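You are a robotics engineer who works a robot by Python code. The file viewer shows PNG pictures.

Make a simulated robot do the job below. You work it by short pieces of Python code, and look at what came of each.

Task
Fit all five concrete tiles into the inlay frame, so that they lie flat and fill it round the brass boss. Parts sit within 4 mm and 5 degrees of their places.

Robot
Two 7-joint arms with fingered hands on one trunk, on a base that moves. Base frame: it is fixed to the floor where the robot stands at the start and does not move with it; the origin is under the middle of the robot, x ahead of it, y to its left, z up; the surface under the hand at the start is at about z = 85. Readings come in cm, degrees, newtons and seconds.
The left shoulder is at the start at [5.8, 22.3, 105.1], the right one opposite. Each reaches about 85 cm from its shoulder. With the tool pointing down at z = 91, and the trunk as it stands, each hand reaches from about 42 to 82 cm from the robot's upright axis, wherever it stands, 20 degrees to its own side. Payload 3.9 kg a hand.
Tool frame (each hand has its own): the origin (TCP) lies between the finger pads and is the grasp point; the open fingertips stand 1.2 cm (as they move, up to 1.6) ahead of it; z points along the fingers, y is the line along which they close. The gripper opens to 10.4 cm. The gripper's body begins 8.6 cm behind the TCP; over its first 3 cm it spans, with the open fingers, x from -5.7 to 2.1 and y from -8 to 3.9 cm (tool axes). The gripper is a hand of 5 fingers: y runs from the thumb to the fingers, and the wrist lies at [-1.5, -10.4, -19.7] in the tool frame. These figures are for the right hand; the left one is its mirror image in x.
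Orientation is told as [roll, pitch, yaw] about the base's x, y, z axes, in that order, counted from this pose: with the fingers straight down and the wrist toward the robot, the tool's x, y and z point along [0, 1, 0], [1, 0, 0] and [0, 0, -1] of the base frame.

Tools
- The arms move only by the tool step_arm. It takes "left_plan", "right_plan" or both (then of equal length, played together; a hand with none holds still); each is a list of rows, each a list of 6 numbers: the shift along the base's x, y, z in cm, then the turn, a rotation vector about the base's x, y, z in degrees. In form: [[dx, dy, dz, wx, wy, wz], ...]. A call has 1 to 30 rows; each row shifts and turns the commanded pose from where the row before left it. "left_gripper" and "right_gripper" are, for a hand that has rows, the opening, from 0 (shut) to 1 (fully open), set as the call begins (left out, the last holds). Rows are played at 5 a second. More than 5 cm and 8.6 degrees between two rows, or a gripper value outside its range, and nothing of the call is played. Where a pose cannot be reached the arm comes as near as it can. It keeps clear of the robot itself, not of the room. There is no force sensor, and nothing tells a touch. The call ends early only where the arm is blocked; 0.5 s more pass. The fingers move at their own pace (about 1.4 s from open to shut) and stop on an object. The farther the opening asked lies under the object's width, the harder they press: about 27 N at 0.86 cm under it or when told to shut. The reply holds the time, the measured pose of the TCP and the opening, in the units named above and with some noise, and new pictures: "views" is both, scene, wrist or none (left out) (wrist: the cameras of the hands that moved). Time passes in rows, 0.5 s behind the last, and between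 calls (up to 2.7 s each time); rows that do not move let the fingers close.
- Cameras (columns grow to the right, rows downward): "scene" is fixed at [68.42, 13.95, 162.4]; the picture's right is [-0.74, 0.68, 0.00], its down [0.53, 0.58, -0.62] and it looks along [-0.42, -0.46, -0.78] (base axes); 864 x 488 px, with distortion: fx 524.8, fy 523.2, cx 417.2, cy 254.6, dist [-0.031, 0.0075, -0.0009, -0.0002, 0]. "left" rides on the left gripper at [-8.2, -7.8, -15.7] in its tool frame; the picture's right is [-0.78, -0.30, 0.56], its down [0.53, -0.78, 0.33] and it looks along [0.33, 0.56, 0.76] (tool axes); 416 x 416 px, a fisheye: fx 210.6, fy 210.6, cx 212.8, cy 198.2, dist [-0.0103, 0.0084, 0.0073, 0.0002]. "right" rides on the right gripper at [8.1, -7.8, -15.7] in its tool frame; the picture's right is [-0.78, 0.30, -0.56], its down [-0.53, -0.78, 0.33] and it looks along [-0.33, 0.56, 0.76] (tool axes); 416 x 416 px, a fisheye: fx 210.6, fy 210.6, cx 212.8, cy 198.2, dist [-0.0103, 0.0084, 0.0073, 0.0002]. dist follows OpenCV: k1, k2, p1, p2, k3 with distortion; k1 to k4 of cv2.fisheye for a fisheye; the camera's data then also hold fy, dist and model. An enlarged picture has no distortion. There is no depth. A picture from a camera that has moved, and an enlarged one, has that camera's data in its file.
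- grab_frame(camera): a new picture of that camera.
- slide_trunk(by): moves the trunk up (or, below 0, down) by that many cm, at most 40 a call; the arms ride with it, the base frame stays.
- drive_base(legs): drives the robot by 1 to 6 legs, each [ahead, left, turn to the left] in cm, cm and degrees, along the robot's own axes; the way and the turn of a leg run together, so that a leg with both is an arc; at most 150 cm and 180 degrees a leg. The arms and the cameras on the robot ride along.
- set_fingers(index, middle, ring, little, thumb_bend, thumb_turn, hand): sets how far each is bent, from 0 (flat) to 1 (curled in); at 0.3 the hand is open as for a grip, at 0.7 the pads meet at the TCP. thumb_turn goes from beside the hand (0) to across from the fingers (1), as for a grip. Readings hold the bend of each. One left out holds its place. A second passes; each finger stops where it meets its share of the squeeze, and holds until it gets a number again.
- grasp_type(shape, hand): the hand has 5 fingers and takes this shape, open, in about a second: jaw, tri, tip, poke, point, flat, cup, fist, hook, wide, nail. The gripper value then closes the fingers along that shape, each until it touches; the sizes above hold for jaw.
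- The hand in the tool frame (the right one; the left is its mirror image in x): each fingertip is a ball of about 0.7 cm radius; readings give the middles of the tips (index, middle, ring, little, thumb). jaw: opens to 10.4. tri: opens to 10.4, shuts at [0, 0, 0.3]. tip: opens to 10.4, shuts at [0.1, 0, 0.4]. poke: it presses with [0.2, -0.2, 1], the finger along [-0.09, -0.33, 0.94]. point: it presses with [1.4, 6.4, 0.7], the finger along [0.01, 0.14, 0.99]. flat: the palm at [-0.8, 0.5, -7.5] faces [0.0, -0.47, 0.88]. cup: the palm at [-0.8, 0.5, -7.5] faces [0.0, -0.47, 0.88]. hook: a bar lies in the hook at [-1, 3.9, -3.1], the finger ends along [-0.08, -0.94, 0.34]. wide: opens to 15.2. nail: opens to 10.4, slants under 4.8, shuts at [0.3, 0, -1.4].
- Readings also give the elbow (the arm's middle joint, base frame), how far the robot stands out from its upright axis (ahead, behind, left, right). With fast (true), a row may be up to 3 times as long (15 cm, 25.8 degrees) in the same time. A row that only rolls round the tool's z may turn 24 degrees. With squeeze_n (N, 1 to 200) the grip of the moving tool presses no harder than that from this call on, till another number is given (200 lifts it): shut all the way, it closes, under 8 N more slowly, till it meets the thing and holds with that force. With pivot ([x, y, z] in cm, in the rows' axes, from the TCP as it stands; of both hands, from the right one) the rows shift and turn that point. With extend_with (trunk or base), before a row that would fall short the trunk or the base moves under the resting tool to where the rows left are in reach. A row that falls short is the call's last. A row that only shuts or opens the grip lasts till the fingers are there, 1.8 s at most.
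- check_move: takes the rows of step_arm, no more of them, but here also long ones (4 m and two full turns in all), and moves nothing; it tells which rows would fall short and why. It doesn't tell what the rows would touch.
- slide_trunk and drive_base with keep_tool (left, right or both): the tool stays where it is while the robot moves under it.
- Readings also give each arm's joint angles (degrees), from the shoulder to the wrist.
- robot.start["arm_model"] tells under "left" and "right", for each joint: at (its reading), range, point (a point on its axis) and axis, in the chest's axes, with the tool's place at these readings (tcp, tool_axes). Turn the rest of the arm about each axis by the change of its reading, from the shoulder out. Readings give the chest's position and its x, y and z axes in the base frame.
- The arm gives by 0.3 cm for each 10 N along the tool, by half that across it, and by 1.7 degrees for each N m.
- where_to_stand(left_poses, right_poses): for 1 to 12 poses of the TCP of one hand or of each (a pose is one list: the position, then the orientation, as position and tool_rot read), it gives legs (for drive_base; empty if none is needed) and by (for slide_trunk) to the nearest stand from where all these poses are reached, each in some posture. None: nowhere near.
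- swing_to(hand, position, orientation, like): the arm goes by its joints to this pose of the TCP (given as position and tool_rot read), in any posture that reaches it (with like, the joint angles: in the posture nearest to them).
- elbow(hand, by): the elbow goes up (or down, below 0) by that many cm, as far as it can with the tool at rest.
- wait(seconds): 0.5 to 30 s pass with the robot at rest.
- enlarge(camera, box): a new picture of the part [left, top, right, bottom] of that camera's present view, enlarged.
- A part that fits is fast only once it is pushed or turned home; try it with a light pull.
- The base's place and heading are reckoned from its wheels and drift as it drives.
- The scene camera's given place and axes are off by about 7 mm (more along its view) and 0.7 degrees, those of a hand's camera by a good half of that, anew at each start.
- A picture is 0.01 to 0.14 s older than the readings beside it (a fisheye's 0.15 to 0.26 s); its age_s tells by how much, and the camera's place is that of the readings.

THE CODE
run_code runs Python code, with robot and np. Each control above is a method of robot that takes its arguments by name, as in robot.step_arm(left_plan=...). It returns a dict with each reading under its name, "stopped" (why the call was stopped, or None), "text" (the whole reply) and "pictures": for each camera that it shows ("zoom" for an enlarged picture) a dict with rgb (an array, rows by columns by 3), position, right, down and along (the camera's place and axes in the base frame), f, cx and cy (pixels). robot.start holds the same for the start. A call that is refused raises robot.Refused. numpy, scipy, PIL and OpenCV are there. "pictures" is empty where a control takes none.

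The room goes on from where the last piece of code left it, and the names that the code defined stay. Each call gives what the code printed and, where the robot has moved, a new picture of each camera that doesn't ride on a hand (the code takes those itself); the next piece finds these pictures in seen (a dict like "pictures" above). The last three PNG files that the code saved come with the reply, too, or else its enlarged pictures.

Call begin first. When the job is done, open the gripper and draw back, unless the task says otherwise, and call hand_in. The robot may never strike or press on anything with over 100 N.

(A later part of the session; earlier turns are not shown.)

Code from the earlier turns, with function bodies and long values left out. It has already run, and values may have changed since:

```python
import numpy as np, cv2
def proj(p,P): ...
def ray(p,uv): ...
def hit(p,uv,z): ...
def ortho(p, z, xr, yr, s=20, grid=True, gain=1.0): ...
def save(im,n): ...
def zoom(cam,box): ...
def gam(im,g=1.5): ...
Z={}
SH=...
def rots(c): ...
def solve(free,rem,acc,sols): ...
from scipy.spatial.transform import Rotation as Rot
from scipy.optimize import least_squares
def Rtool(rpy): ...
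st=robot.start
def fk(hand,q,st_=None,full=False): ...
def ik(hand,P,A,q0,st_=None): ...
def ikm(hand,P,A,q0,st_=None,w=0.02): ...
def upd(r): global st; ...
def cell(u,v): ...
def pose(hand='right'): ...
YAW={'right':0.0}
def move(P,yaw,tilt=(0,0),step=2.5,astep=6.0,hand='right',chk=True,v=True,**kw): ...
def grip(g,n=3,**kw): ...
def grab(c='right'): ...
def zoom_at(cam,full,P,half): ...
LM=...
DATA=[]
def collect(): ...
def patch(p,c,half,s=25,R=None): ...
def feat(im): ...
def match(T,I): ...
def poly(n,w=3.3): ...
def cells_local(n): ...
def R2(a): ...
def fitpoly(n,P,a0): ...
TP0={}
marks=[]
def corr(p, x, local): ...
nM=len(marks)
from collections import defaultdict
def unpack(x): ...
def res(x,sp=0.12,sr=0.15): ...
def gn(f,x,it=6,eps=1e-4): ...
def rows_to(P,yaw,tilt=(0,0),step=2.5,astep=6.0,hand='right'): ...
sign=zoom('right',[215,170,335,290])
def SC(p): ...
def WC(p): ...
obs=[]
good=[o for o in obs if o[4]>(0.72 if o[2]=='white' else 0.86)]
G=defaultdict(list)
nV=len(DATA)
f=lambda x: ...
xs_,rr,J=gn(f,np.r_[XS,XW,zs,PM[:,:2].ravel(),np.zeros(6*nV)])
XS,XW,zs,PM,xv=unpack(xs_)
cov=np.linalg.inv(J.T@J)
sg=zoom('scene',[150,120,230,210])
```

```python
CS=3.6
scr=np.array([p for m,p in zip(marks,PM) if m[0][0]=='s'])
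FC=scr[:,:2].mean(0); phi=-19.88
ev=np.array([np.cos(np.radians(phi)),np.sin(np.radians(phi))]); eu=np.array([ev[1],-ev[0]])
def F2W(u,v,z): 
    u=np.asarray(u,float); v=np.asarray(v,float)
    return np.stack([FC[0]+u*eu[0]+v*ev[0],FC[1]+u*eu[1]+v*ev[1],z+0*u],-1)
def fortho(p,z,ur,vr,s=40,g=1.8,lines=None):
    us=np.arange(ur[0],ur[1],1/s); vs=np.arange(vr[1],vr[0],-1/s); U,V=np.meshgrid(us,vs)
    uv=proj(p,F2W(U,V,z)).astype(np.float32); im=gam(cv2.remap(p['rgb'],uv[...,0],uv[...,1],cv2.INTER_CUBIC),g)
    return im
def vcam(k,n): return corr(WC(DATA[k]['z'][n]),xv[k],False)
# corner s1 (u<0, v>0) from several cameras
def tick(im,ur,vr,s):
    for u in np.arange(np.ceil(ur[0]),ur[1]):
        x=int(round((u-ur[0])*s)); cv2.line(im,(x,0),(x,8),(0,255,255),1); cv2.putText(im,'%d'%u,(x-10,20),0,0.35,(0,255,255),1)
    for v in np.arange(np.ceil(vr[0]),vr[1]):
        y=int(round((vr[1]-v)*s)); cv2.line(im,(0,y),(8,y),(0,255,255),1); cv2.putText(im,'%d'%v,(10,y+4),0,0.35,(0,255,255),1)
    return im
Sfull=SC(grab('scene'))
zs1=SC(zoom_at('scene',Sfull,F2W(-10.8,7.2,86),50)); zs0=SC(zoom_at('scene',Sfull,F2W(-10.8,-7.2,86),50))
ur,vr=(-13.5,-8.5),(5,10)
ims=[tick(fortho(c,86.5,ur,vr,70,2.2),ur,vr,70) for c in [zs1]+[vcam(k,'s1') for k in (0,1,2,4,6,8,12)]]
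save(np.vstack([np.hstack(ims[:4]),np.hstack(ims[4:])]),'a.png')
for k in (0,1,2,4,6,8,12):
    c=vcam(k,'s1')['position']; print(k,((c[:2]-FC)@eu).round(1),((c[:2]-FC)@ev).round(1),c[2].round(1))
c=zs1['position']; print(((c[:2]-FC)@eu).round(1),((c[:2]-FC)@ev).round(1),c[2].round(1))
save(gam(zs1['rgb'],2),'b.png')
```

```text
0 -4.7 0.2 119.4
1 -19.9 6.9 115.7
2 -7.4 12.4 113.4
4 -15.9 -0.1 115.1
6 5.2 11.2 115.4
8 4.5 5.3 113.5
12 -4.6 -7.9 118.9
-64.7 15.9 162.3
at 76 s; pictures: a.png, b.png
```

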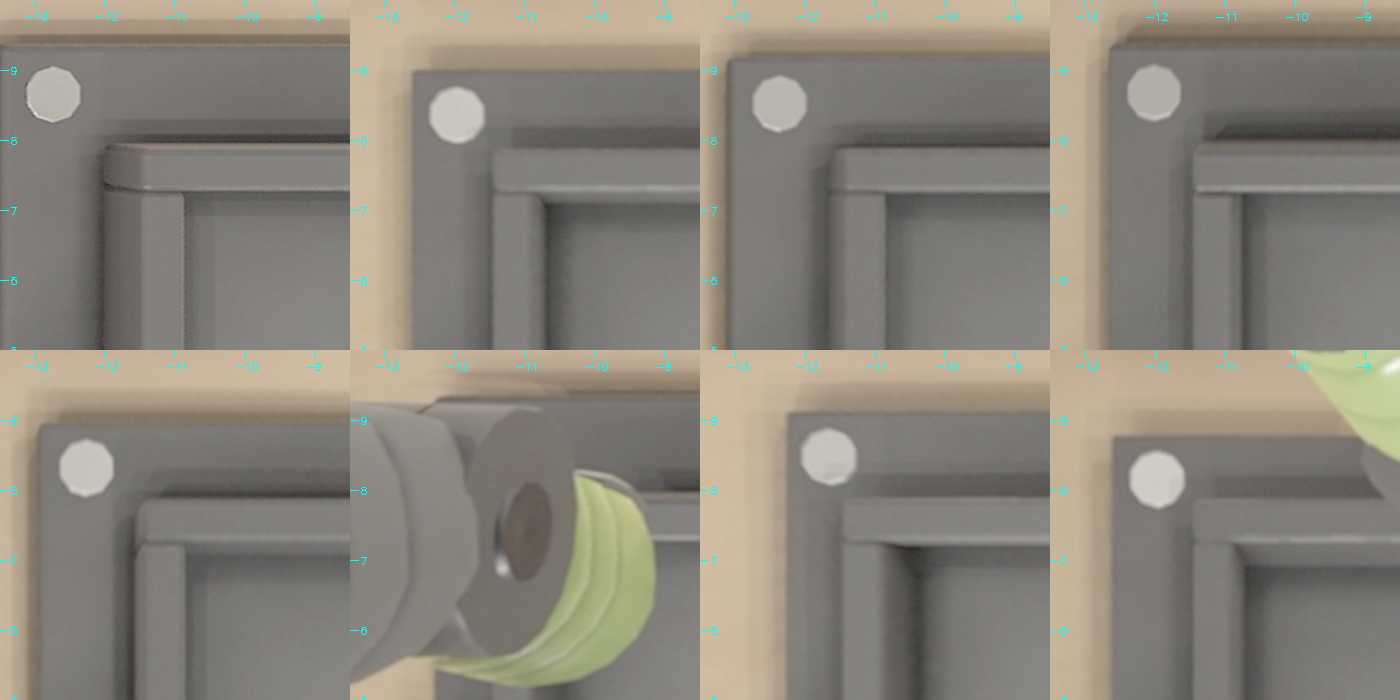

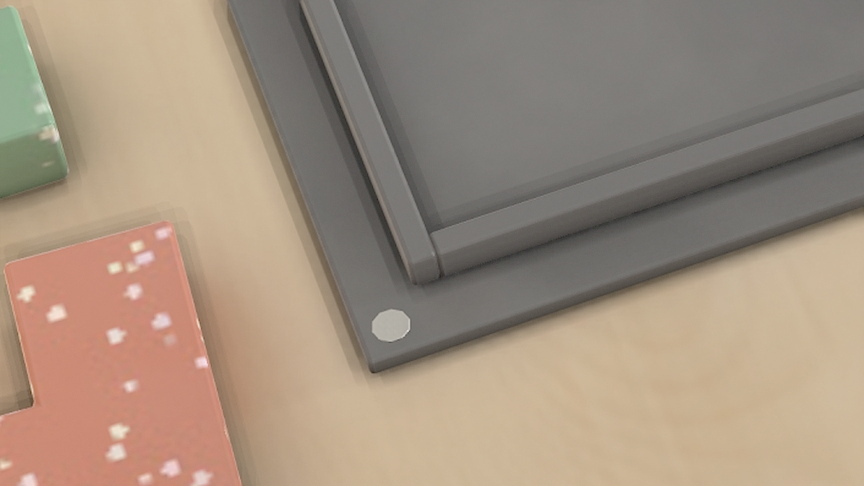

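```python
ZT=87.14
def sample(p,P):
    uv=proj(p,P).astype(np.float32); H,W=p['rgb'].shape[:2]
    ok=(uv[...,0]>1)&(uv[...,0]<W-2)&(uv[...,1]>1)&(uv[...,1]<H-2)
    return cv2.remap(p['rgb'].astype(np.float32),uv[...,0],uv[...,1],cv2.INTER_LINEAR),ok
def edge_off(p,A,B,nrm,rng_=0.35):
    t=np.linspace(0,1,25); o=np.arange(-rng_,rng_+1e-6,0.01)
    P=A[None,None]+(B-A)[None,None]*t[:,None,None]+o[None,:,None]*nrm[None,None]
    im,ok=sample(p,P)
    if not ok.all(): return None
    pr=np.log(np.median(im,0)+10); pr=cv2.GaussianBlur(pr,(1,0),sigmaX=0.001,sigmaY=2.5)
    ch=pr-pr.mean(1,keepdims=True)*0.7
    g=np.linalg.norm(np.gradient(ch,axis=0),axis=1); i=np.argmax(g)
    return o[i],g[i]
TP={}
for n in SH:
    ii=[i for i,m in enumerate(marks) if m[0]==n]; L=cells_local(n); P=PM[ii,:2]
    s=least_squares(lambda x:(L@R2(x[2]).T+x[:2]-P).ravel(),[*P.mean(0),TP0[n][2]]); x=s.x
    cams=[SC(Z[n])]+[vcam(k,n) for (k,nn),Lg in G.items() if nn==n and len(Lg)==len(SH[n])]
    for it in range(2):
        W=poly(n,3.36)@R2(x[2]).T+x[:2]; rowsA=[]; rhs=[]; bot=[]
        for c in cams:
            for a,b in zip(W,np.roll(W,-1,0)):
                d=b-a; l=np.linalg.norm(d); d/=l; nn=np.array([d[1],-d[0]])
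                fac=(c['position'][:2]-(a+b)/2)@nn/(c['position'][2]-ZT)
                k=int(round(l/3.5))
                for j in range(k):
                    A=a+d*(l*j/k+0.9); B=a+d*(l*(j+1)/k-0.9); m=(A+B)/2-x[:2]
                    if fac<-0.03:
                        e=edge_off(c,np.r_[A,ZT],np.r_[B,ZT],np.r_[nn,0])
                        if e and e[1]>0.004: rowsA.append([nn[0],nn[1],np.radians(1)*(m[0]*nn[1]-m[1]*nn[0]),0.5]); rhs.append(e[0])
                    elif fac>0.4:
                        e=edge_off(c,np.r_[A,ZT-1.8],np.r_[B,ZT-1.8],np.r_[nn,0])
                        if e and e[1]>0.004: bot.append(e[0]/fac)
        A_=np.array(rowsA); b_=np.array(rhs)
        s=least_squares(lambda y:A_@y-b_,np.zeros(4),loss='cauchy',f_scale=0.03); x=x+s.x[:3]
    TP[n]=x; print(n,x.round(2),'w',round(3.36+s.x[3],3),'n',len(b_),'mad',np.median(np.abs(s.fun)).round(3),'thick',(1.8+np.median(bot)).round(2))
def draw_poly(im,p,W,z,col=(0,255,255),sc=1):
    W=np.asarray(W); W3=np.c_[W,np.full(len(W),z)] if W.shape[1]==2 else W
    uv=proj(p,W3)*sc+(sc-1)/2; cv2.polylines(im,[np.round(uv*16).astype(np.int32)],True,col,1,cv2.LINE_AA,4); return im
ims=[]
for n in ['black','white','grey','red']:
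    c=SC(Z[n]); im=gam(c['rgb']).copy(); W=poly(n,3.36)@R2(TP[n][2]).T+TP[n][:2]
    draw_poly(im,c,W,ZT); draw_poly(im,c,W,ZT-1.8,(255,255,0)); ims.append(im[:,180:680])
save(np.vstack([np.hstack(ims[:2]),np.hstack(ims[2:])]),'a.png')
```

```text
grey [ 44.03 -62.67   2.1 ] w 3.401 n 18 mad 0.02 thick 1.93
red [ 50.58 -32.59 -23.56] w 3.28 n 43 mad 0.025 thick 1.99
white [ 57.41 -18.3  -11.31] w 3.433 n 46 mad 0.019 thick 1.96
black [ 40.54 -13.75 -25.66] w 3.349 n 48 mad 0.032 thick 1.86
green [ 50.02 -45.56 -20.21] w 3.4 n 49 mad 0.016 thick 1.96
at 76 s; pictures: a.png
```

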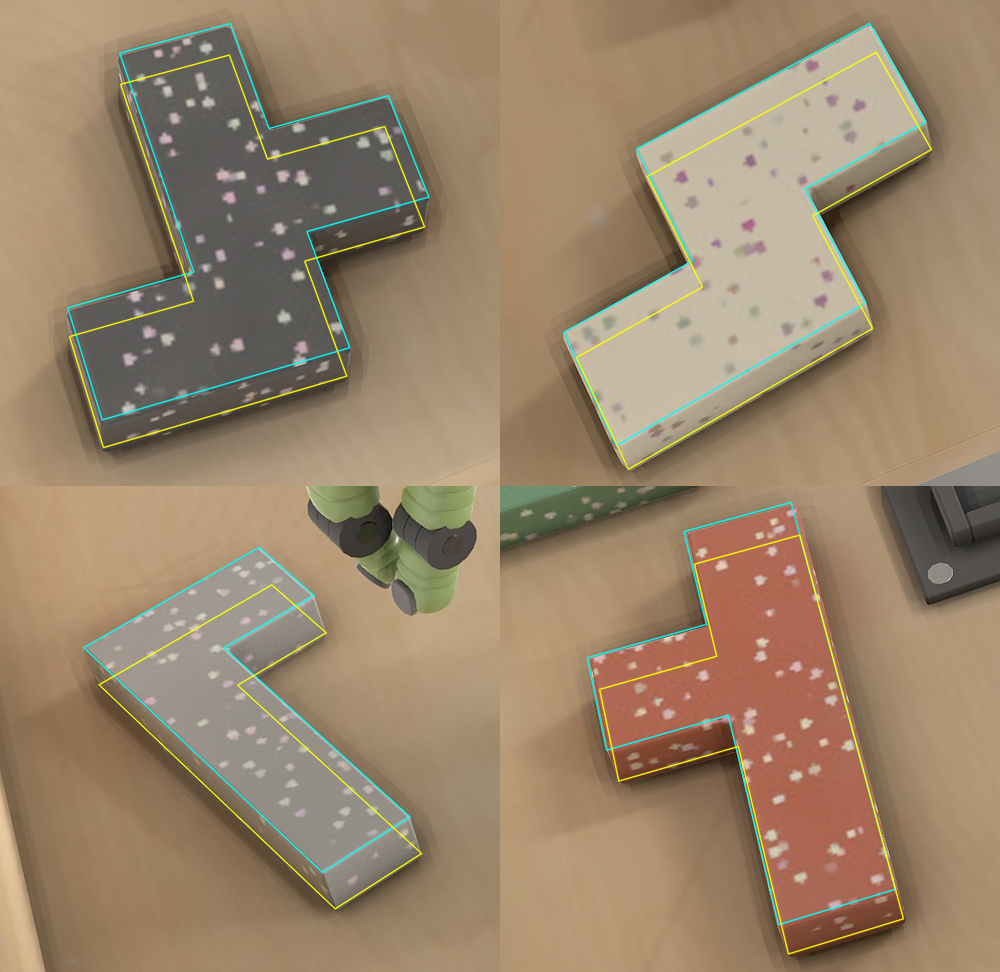

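```python
def Rz(a): return Rot.from_euler('z',a,degrees=True).as_matrix()
def tview(c,n,T,s=40,half=8,g=1.5,w=3.42,outline=True):
    P,R=T; im=gam(patch(c,P,half,s,R),g).copy(); h=int(half*s)
    if outline:
        L=poly(n,w); uv=np.stack([h-L[:,1]*s,h-L[:,0]*s],1)
        for a,b in zip(uv,np.roll(uv,-1,0)):
            l=np.linalg.norm(b-a); k=int(l/12)
            for j in range(0,k,2):
                cv2.line(im,tuple(np.round((a+(b-a)*j/k)*16).astype(int)),tuple(np.round((a+(b-a)*(j+0.7)/k)*16).astype(int)),(0,255,255),1,cv2.LINE_AA,4)
    return im
def T2(x,z=None): return np.r_[x[:2],ZT if z is None else z],Rz(x[2])
for n,fn in [('red','a.png'),('black','b.png')]:
    ks=[k for (k,nn),Lg in G.items() if nn==n and len(Lg)==len(SH[n])]; print(n,ks)
    for k in ks: print(k,((vcam(k,n)['position'][:2]-TP[n][:2])@R2(TP[n][2])).round(0))
    cams=[SC(Z[n])]+[vcam(k,n) for k in ks[:3]]
    ims=[tview(c,n,T2(TP[n]),s=44,half=8 if n=='red' else 7) for c in cams]
    if n=='red': ims=[i[80:-200] for i in ims]
    save(np.vstack([np.hstack(ims[:2]),np.hstack(ims[2:])]),fn)
```

```text
red [0, 6, 7, 8, 9, 10]
0 [-14. -12.]
6 [ -3. -21.]
7 [ -6. -29.]
8 [ -8. -20.]
9 [-19. -14.]
10 [-16.  -4.]
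black [3, 4, 5, 11, 12, 13]
3 [1. 0.]
4 [  2. -14.]
5 [  1. -35.]
11 [  4. -24.]
12 [ -5. -26.]
13 [  2. -36.]
at 76 s; pictures: a.png, b.png
```

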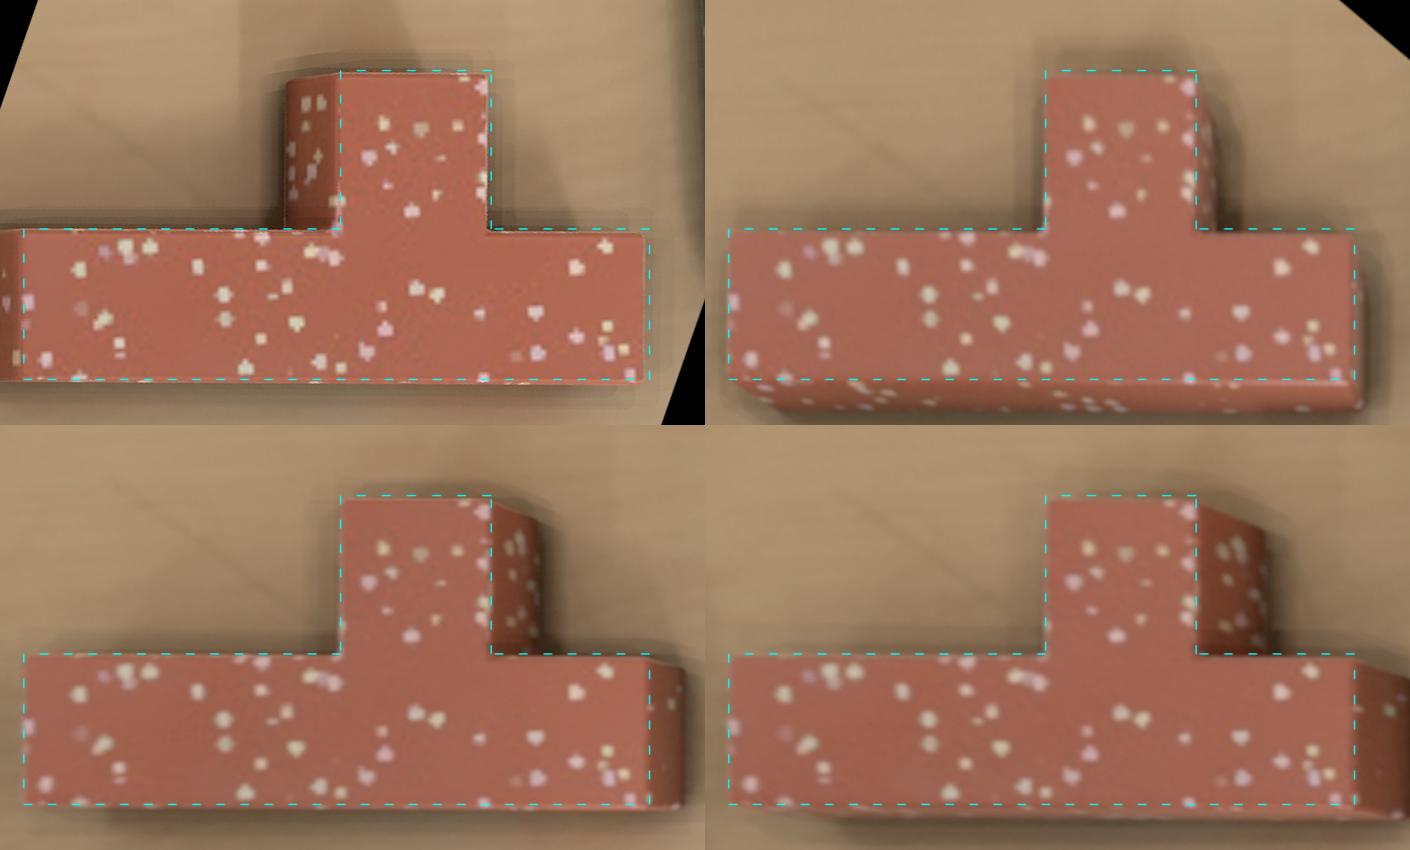

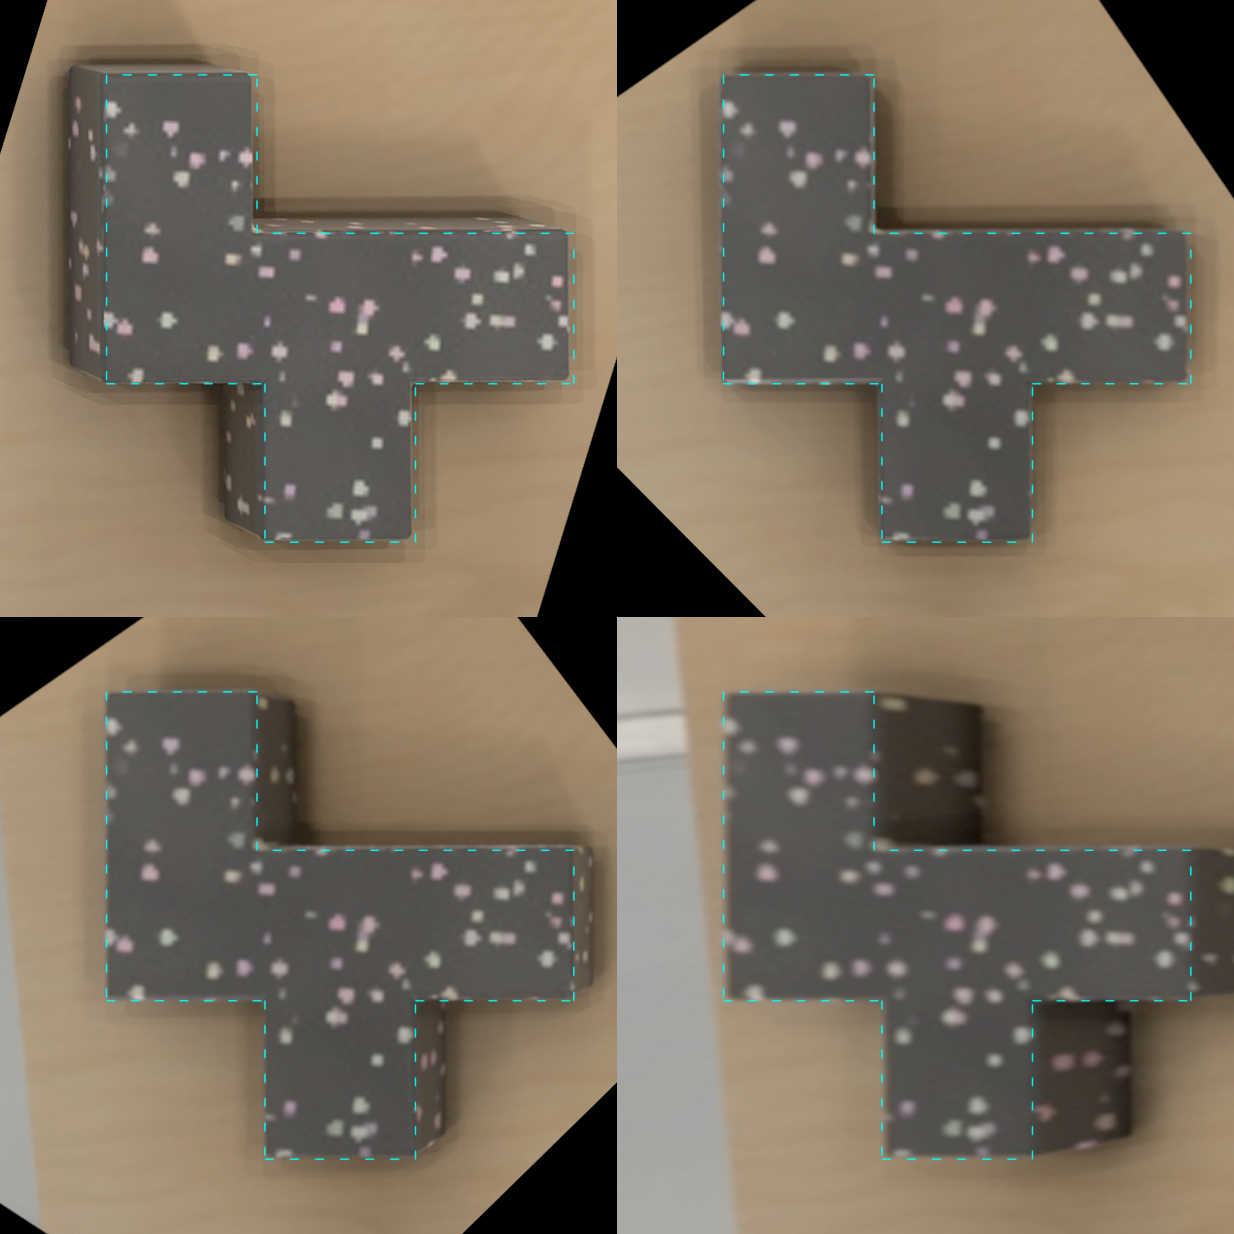

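```python
def nudge(n,dx,dy,da=0): TP[n]=TP[n]+np.r_[R2(TP[n][2])@np.array([dx,dy]),da]
nudge('red',-0.06,0.02,-0.05); nudge('black',0.05,0.01)
for n,fn in [('white','a.png'),('green','b.png'),('grey','c.png')]:
    ks=[k for (k,nn),Lg in G.items() if nn==n and len(Lg)>=4]
    ks.sort(key=lambda k:np.linalg.norm(vcam(k,n)['position'][:2]-TP[n][:2])); print(n,[(k,((vcam(k,n)['position'][:2]-TP[n][:2])@R2(TP[n][2])).round(0).tolist()) for k in ks])
    cams=[SC(Z[n])]+[vcam(k,n) for k in ks[:3]]
    ims=[tview(c,n,T2(TP[n]),s=44,half=8.6 if n=='grey' else 6) for c in cams]
    if n=='grey': ims=[i[240:-140] for i in ims]
    save(np.vstack([np.hstack(ims[:2]),np.hstack(ims[2:])]),fn)
```

```text
white [(3, [-16.0, 1.0]), (11, [-20.0, -23.0]), (0, [-20.0, -24.0]), (9, [-26.0, -25.0]), (12, [-28.0, -23.0]), (6, [-11.0, -35.0]), (13, [-25.0, -34.0]), (7, [-16.0, -42.0])]
green [(2, [-7.0, 4.0]), (6, [-8.0, -8.0]), (8, [-14.0, -8.0]), (0, [-19.0, 2.0]), (1, [-12.0, 17.0]), (10, [-20.0, 10.0]), (13, [-21.0, -10.0]), (9, [-24.0, -1.0])]
grey [(7, [-11.0, 7.0]), (2, [2.0, 23.0]), (5, [-17.0, 17.0]), (9, [-16.0, 25.0])]
at 76 s; pictures: a.png, b.png, c.png
```

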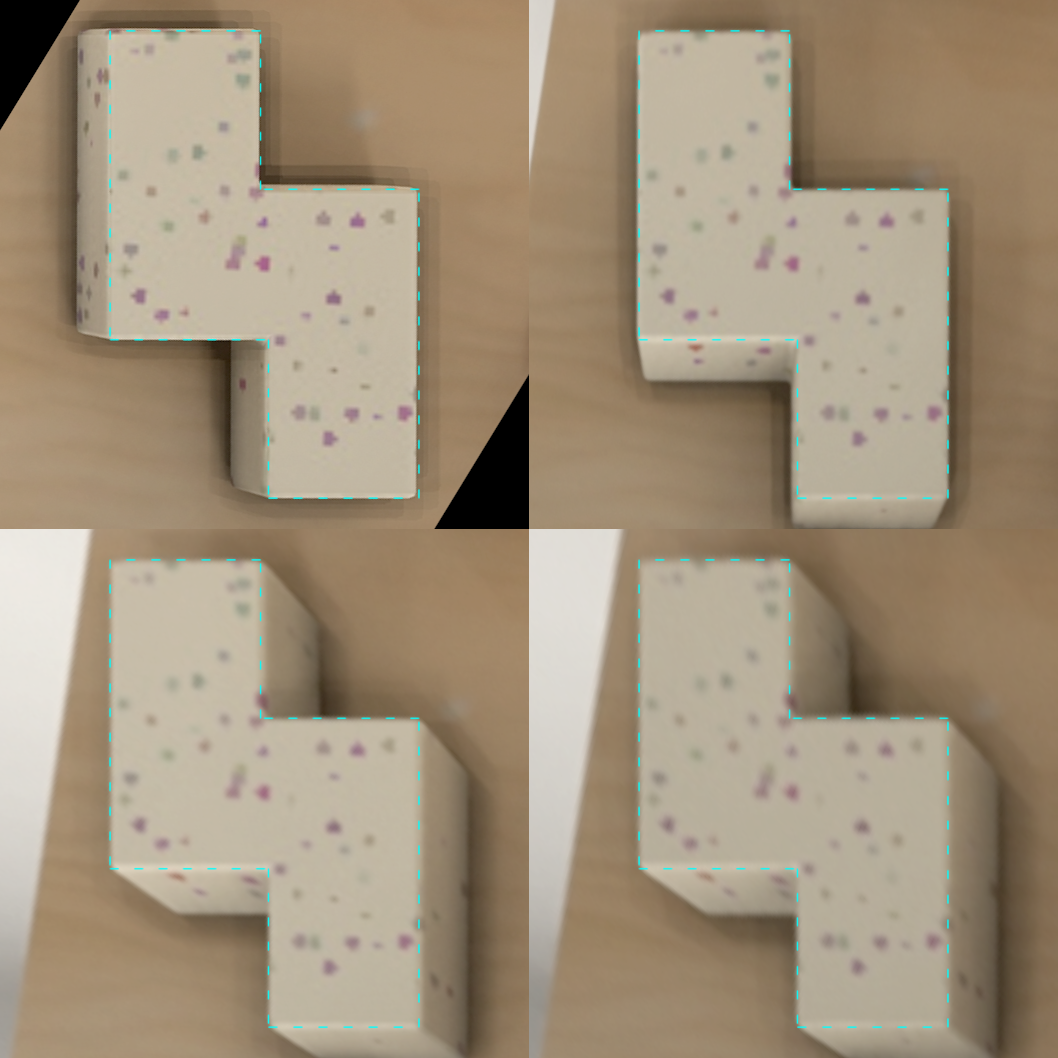

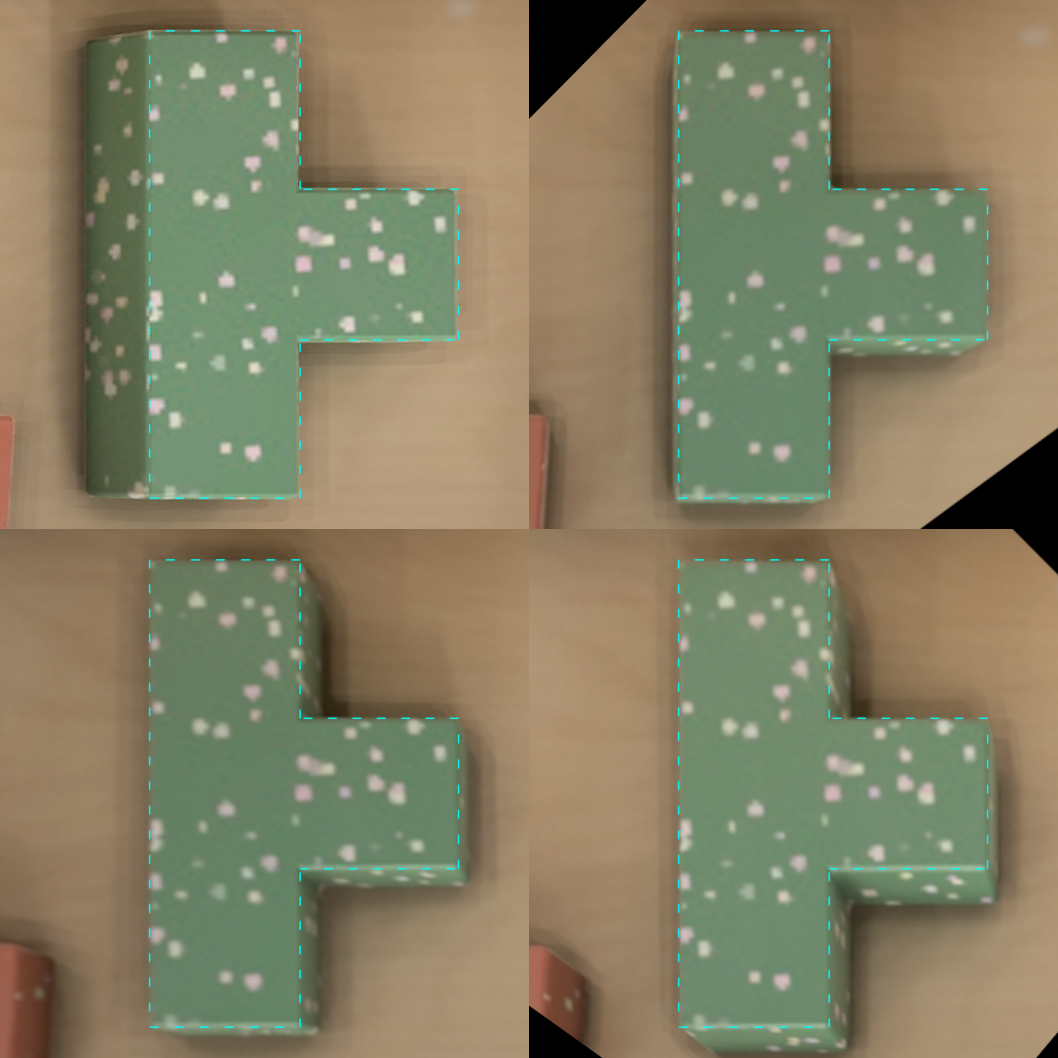

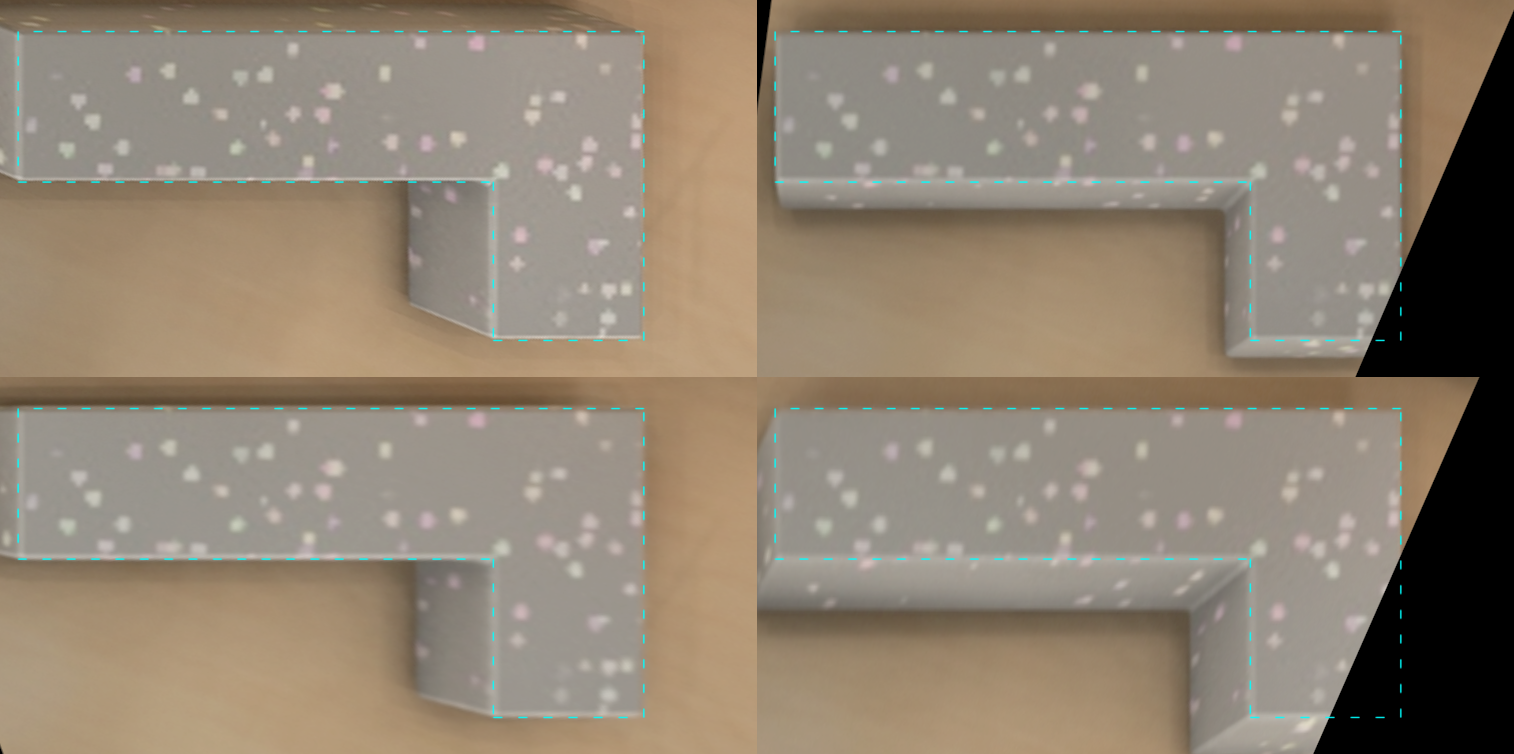

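```python
PS=25
def featp(im):
    f=np.log(im.astype(np.float32)/255+0.05); return cv2.GaussianBlur(f,(0,0),1.0)
TM={}
for n in SH:
    c=SC(Z[n]); P,R=T2(TP[n]); L=poly(n,3.42).astype(np.float32); TM[n]=[]
    for x in np.arange(-8,8,0.25):
        for y in np.arange(-8,8,0.25):
            if all(cv2.pointPolygonTest(L,(float(x+a),float(y+b)),True)>0.08 for a in(-.7,.7) for b in (-.7,.7)):
                T=featp(patch(c,P+R@[x,y,0],0.7,PS,R)); gx,gy=np.gradient(T.mean(2)); w=np.outer(np.hanning(T.shape[0]),np.hanning(T.shape[0]))**0.5
                ev_=np.linalg.eigvalsh([[np.sum(w*gx*gx),np.sum(w*gx*gy)],[np.sum(w*gx*gy),np.sum(w*gy*gy)]])[0]
                TM[n].append((ev_,np.array([x,y,0.]),T))
    TM[n].sort(key=lambda t:-t[0]); keep=[]
    for t in TM[n]:
        if t[0]>0.05*TM[n][0][0] and all(np.linalg.norm(t[1]-k[1])>0.85 for k in keep): keep.append(t)
    TM[n]=keep; print(n,len(keep))
def tmatch(n,c,T,srch,thr=0.8):
    P,R=T; out=[]
    for _,l,tp in TM[n]:
        W=P+R@l; uv=proj(c,W); H,Wd=c['rgb'].shape[:2]
        if not(8<uv[0]<Wd-8 and 8<uv[1]<H-8): continue
        I=featp(patch(c,W,0.7+srch,PS,R)); sc,di,dj=match(tp,I)
        if sc>thr: out.append((l,proj(c,W+R@[-di/PS,-dj/PS,0]),sc))
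    return out
def track(n,cams,T,srch=(0.7,0.3,0.2),flat=False,v=True,prior=(1.0,3.0)):
    P0,R0_=T
    for s_ in srch:
        M=[tmatch(n,c,T,s_) for c in cams]
        if sum(map(len,M))<4: print('track lost',[len(m) for m in M]); return None
        def mk(x): return P0+x[:3],Rot.from_rotvec(x[3:],degrees=True).as_matrix()@R0_
        def f(x):
            P,R=mk(x); r=[]
            for c,m in zip(cams,M):
                if m:
                    W=np.array([a[0] for a in m])@R.T+P; dist=(P-c['position'])@c['along']
                    r.append(((proj(c,W)-np.array([a[1] for a in m]))*dist/c['f']/0.02).ravel())
            return np.concatenate(r)
        pw=np.array([1/prior[0]]*3+[1/prior[1]]*3)
        if flat: pw[2]=200; pw[3:5]=100
        x=np.r_[T[0]-P0,Rot.from_matrix(T[1]@R0_.T).as_rotvec(degrees=True)]
        for sc_ in [20,8,4,2,2]:
            r=f(x); e=np.repeat(np.linalg.norm(r.reshape(-1,2),axis=1),2); w=1/np.sqrt(1+(e/sc_)**4)
            x,_,J=gn(lambda y:np.r_[f(y)*w,y*pw],x,3)
        T=mk(x)
    e=np.linalg.norm(f(x).reshape(-1,2),axis=1)*0.02
    if v: print(n,'pos',T[0].round(2),'rpy',Rot.from_matrix(T[1]).as_euler('xyz',degrees=True).round(2),'n',[len(m) for m in M],'inl',int((e<0.06).sum()),'med err %.3f'%np.median(e))
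    return T
def views(P,half_s=60,half_w=None,rad=8.5):
    wf=WC(grab('right')); d=np.linalg.norm(np.array(P)-wf['position'])
    hw=half_w or float(np.clip(210*np.arctan(rad/d),36,100))
    return SC(zoom_at('scene',Sfull,P,half_s+12)),WC(zoom_at('right',wf,P,hw)),wf
TT={n:T2(TP[n]) for n in SH}
def fine(P,yaw,tilt=(0,0),tol=0.04,n=3,**kw):
    for i in range(n):
        move(P,yaw,tilt,v=False,**kw); p,R=pose()
        e=np.degrees(Rot.from_matrix(R@Rtool([tilt[0],tilt[1],yaw]).T).magnitude())
        if np.abs(p-P).max()<tol and e<0.2: break
    print('at',st['right_position'],st['right_tool_rot'],'w',st['right_width'],'q',st['right_joint angles'])
n='grey'; GP=TT[n][0]+TT[n][1]@[0.72,-0.4,0]; gy=TP[n][2]
move([GP[0],GP[1],97],gy); grip(0.55); fine(np.r_[GP[:2],91],gy)
cs,cw,wf=views(TT[n][0])
for cams in ([cs],[cw],[cs,cw]): track(n,cams,TT[n])
save(gam(cs['rgb']),'a.png'); save(gam(cv2.resize(cw['rgb'],(832,832))),'b.png')
```

```text
grey 31
red 30
white 24
black 28
green 25
at [44.67, -63.27, 97.16] [-0.1, 0.1, 2.3] w 5.11 q [80.2, 86.9, -78.4, 71.3, 102.4, -54.6, -22.3]
at [44.88, -63.19, 91.21] [0.3, -0.3, 2.3] w 5.67 q [72.9, 85.7, -81.5, 69.7, 108.4, -44.8, -26.4]
track lost [1]
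track lost [0]
track lost [1, 0]
at 82 s; pictures: scene, a.png, b.png
```

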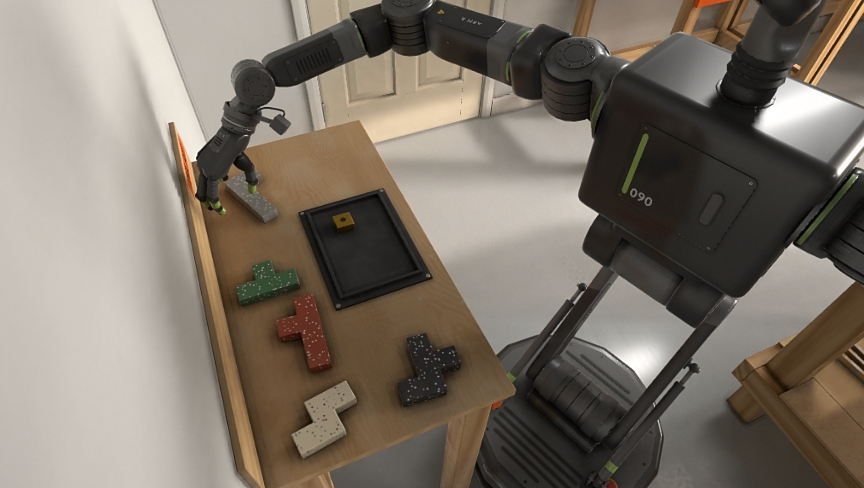

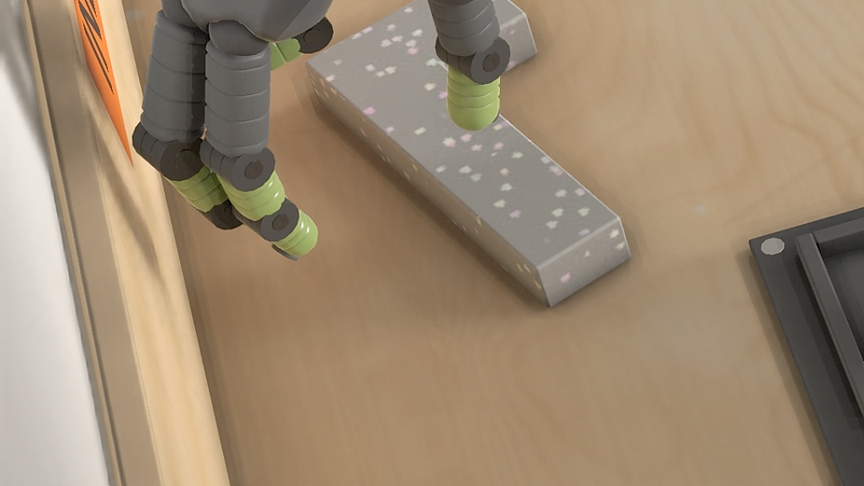

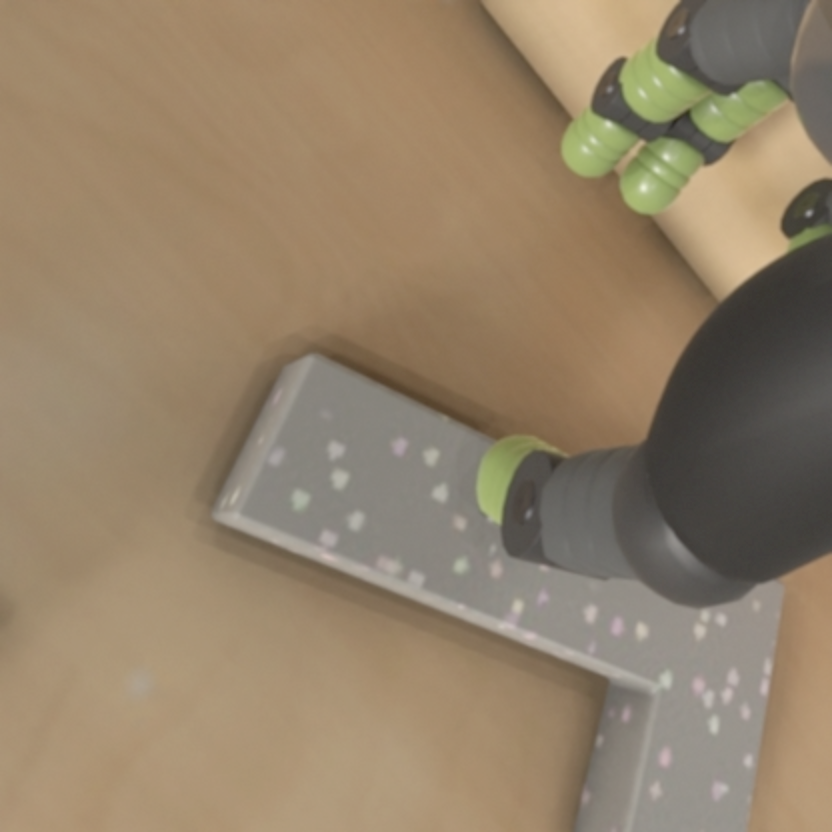

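```python
upd(robot.wait(seconds=1)); print(st['right_position'],st['right_tool_rot'],st['right_fingertips'])
move([44.7,-63,99],gy)
move([38,-52,101],gy)
Sfull=SC(grab('scene'))
cs=SC(zoom('scene',[185,140,345,260]))
im=ortho(cs,ZT,(32,54),(-78,-50),s=30,gain=1.3); save(im,'a.png')
for m in ['red','green','white','black']:
    c=SC(zoom_at('scene',Sfull,TT[m][0],72)); track(m,[c],TT[m],flat=True); print('   was',TP[m].round(2))
```

```text
[44.86, -63.19, 91.19] [0.3, -0.3, 2.3] [[0.92, 3.62, 0.5], [-0.92, 3.59, 0.42], [-2.52, -0.69, -5.55], [-3.7, -0.78, -6.22], [0.02, -3.63, 0.24]]
at [44.88, -63.22, 98.94] [-0.1, -0.1, 2.2] w 5.67 q [79.7, 86.7, -74.3, 71.4, 100.6, -57.8, -21.1]
at [37.63, -51.62, 101.15] [0.1, 0.2, 1.8] w 5.67 q [77.4, 102.7, -72.2, 108.4, 90.8, -55.6, 5.6]
red pos [ 50.53 -32.55  87.14] rpy [ -0.    0.  -23.6] n [30] inl 30 med err 0.003
   was [ 50.53 -32.55 -23.61]
green pos [ 50.02 -45.56  87.14] rpy [  0.    -0.   -20.22] n [25] inl 25 med err 0.002
   was [ 50.02 -45.56 -20.21]
white pos [ 57.41 -18.3   87.14] rpy [ -0.     0.   -11.27] n [24] inl 24 med err 0.003
   was [ 57.41 -18.3  -11.31]
black pos [ 40.58 -13.77  87.14] rpy [  0.    -0.   -25.68] n [28] inl 28 med err 0.002
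   was [ 40.58 -13.77 -25.66]
at 86 s; pictures: scene, a.png
```

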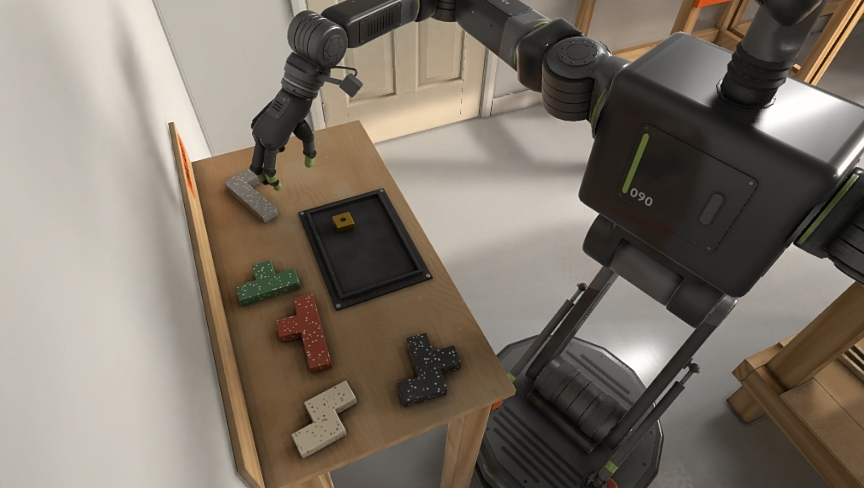

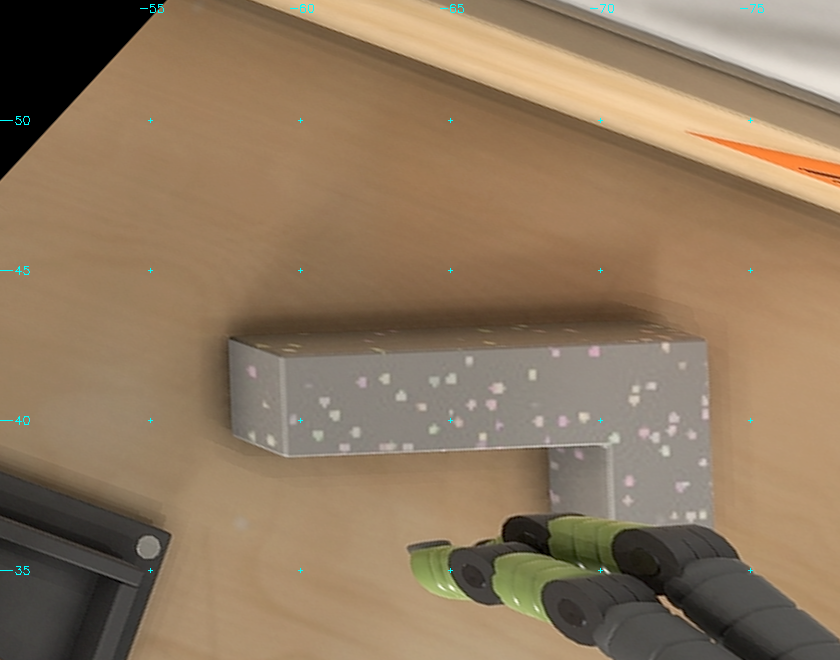

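```python
TT['grey']=track('grey',[cs],T2([40.1,-67.7,2.1]),flat=True)
FM=[(m[0],SC(m[1]),p,m[3]) for m,p in zip(marks,PM) if m[0] not in SH]
FT={n:feat(patch(c,p,h+1))[25:-25,25:-25] for n,c,p,h in FM}
FP={n:p.copy() for n,c,p,h in FM}
def fmatch(c,n,s_=0.5):
    h=0.9 if n=='boss' else 0.6
    I=feat(patch(c,FP[n],h+s_+0.6))[15:-15,15:-15]; sc,di,dj=match(FT[n],I); return sc,np.array([-di/25,-dj/25,0])
def fcheck(cam='right',names=None,v=True):
    full=WC(grab('right')) if cam=='right' else Sfull; out={}
    for n in names or FP:
        uv=proj(full,FP[n]); dd=FP[n]-full['position']; ang=np.degrees(np.arccos(dd@full['along']/np.linalg.norm(dd)))
        if cam=='right' and not(ang<58 and 15<uv[0]<401 and 15<uv[1]<401): continue
        c=(WC if cam=='right' else SC)(zoom_at(cam,full,FP[n],36 if cam=='right' else 72)); sc,d=fmatch(c,n)
        if sc>0.8: out[n]=(c,d)
    if v: print(cam,{n:o[1][:2].round(2).tolist() for n,o in out.items()})
    return out
fcheck('scene')
move([36,-48,97],0)
def rel(d,w=(0,0,0),n=1,hold=0,**kw):
    rows=[[float(x)/n for x in list(d)+list(w)]]*n+[[0.]*6]*hold
    r=upd(robot.step_arm(right_plan=rows,**kw)); return r
for d in [(0,0,0),(.1,0,0),(.1,0,0),(.1,0,0),(-.1,0,0),(-.1,0,0),(-.1,0,0),(0,.1,0),(0,.1,0),(0,-.1,0),(0,-.1,0),(0,0,-.2),(0,0,.2)]:
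    rel(d,hold=1); print(d,st['right_position'],st['right_tool_rot'],st['chest position'],end=' '); fcheck(names=['boss','s2'])
```

```text
grey pos [ 40.04 -67.65  87.14] rpy [ 0.   -0.    2.29] n [29] inl 29 med err 0.002
scene {'s0': [0.01, 0.03], 's1': [0.02, 0.04], 's2': [0.0, 0.01], 's3': [-0.0, 0.01], 'boss': [0.01, 0.02]}
at [36.19, -48.07, 96.82] [-0.1, 0.1, 0.3] w 5.67 q [73.8, 104.8, -77.2, 117.7, 81.1, -47.8, 17.7]
(0, 0, 0) [36.19, -48.06, 96.8] [-0.1, 0.1, 0.3] [-2.01, -0.16, 117.62] right {'boss': [0.01, 0.12]}
(0.1, 0, 0) [36.22, -48.12, 96.77] [-0.1, 0.1, 0.3] [-2.01, -0.16, 117.62] right {'boss': [0.16, 0.02]}
(0.1, 0, 0) [36.41, -47.95, 96.81] [-0.1, 0.1, 0.3] [-2.0, -0.16, 117.62] right {'boss': [0.06, 0.02]}
(0.1, 0, 0) [36.46, -47.89, 96.83] [-0.1, 0.1, 0.3] [-2.0, -0.16, 117.62] right {'boss': [0.01, 0.08]}
(-0.1, 0, 0) [36.57, -47.99, 96.83] [-0.1, 0.1, 0.3] [-2.01, -0.16, 117.62] right {'boss': [-0.15, 0.03]}
(-0.1, 0, 0) [36.36, -48.14, 96.76] [-0.1, 0.1, 0.3] [-2.01, -0.16, 117.62] right {'boss': [-0.12, 0.1]}
(-0.1, 0, 0) [36.28, -48.15, 96.74] [-0.1, 0.1, 0.3] [-2.01, -0.16, 117.62] right {'boss': [-0.09, 0.06]}
(0, 0.1, 0) [36.25, -47.95, 96.74] [-0.1, 0.1, 0.3] [-2.01, -0.16, 117.62] right {'boss': [0.07, 0.19]}
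(0, 0.1, 0) [36.25, -47.95, 96.72] [-0.1, 0.1, 0.3] [-2.01, -0.16, 117.62] right {'boss': [0.1, 0.03]}
(0, -0.1, 0) [36.25, -47.95, 96.73] [-0.1, 0.1, 0.3] [-2.01, -0.16, 117.62] right {'boss': [0.1, 0.03]}
(0, -0.1, 0) [36.16, -48.14, 96.61] [-0.1, 0.1, 0.3] [-2.01, -0.16, 117.62] right {'boss': [0.06, -0.02]}
(0, 0, -0.2) [36.17, -48.12, 96.36] [-0.1, 0.1, 0.3] [-2.01, -0.16, 117.62] right {'boss': [-0.07, -0.0]}
(0, 0, 0.2) [36.1, -48.13, 96.69] [-0.1, 0.1, 0.3] [-2.01, -0.16, 117.62] right {'boss': [-0.07, -0.05]}
at 95 s; pictures: scene, 304_zoom.png, 307_zoom.png, 308_zoom.png
```

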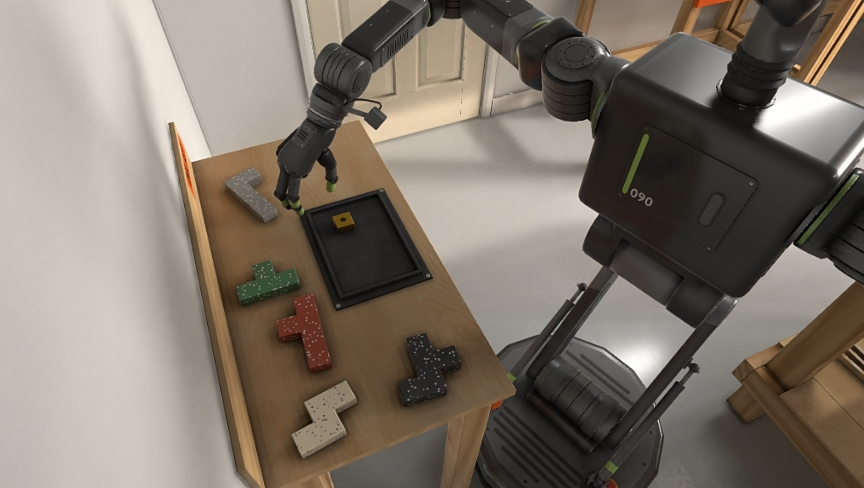

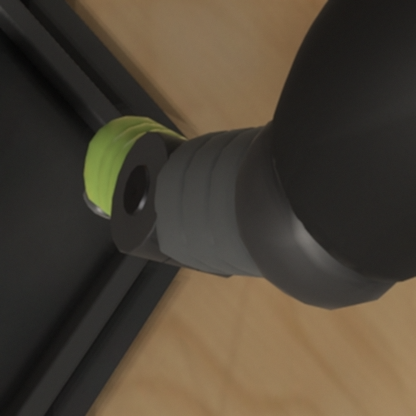

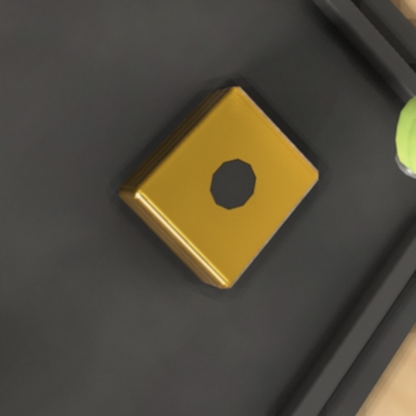

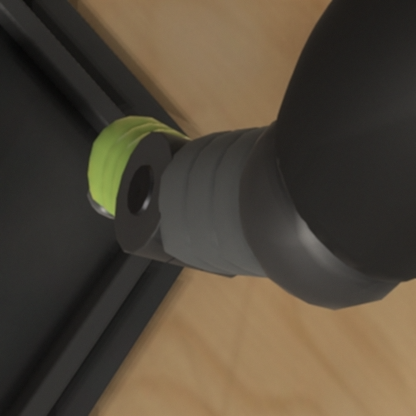

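```python
def yawof(T): return Rot.from_matrix(T[1]).as_euler('xyz',degrees=True)[2]
n='grey'; GP=TT[n][0]+TT[n][1]@[0.72,-0.4,0]; gy=yawof(TT[n])
move([GP[0],GP[1],97],gy); move(np.r_[GP[:2],90.5],gy); upd(robot.wait(seconds=1))
cs,cw,wf=views(TT[n][0])
for cams in ([cs],[cw],[cs,cw]): track(n,cams,TT[n])
p,R=pose(); print(p,R.T@(wf['position']-p))
def tips():
    p,R=pose(); return np.array(st['right_fingertips'])@R.T+p
def show(cs,cw,T=None,n=None,tp=True,g=1.5):
    for c,fn,sc in ((cs,'a.png',1),(cw,'b.png',2)):
        im=gam(cv2.resize(c['rgb'],None,fx=sc,fy=sc,interpolation=cv2.INTER_CUBIC),g).copy()
        if tp:
            for t in tips()[[0,1,4]]:
                uv=proj(c,t)*sc+(sc-1)/2; rr=0.7*c['f']*sc/((t-c['position'])@c['along']); cv2.circle(im,tuple(np.round(uv).astype(int)),int(rr),(255,0,0),1,cv2.LINE_AA)
        if T is not None:
            L=poly(n,3.42); draw_poly(im,c,np.c_[L,0*L[:,0]]@T[1].T+T[0],0,sc=sc)
        save(im,fn)
show(cs,cw,TT[n],n)
```

```text
at [40.88, -67.86, 96.99] [0.2, -0.2, 1.9] w 5.67 q [75.7, 90.2, -75.0, 65.0, 110.1, -56.4, -33.3]
at [40.57, -68.07, 90.29] [-0.4, -0.2, 2.4] w 5.67 q [68.1, 88.9, -80.1, 63.6, 119.4, -45.8, -40.4]
grey pos [ 39.99 -67.79  87.  ] rpy [-0.06 -0.    2.31] n [29] inl 29 med err 0.004
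grey pos [ 40.   -67.74  87.12] rpy [0.12 0.   2.39] n [20] inl 20 med err 0.004
grey pos [ 40.01 -67.74  87.06] rpy [-0.03 -0.15  2.28] n [29, 20] inl 49 med err 0.009
[ 40.54 -68.02  90.26] [  7.92196737  -7.3028929  -15.43097355]
at 100 s; pictures: scene, a.png, b.png
```

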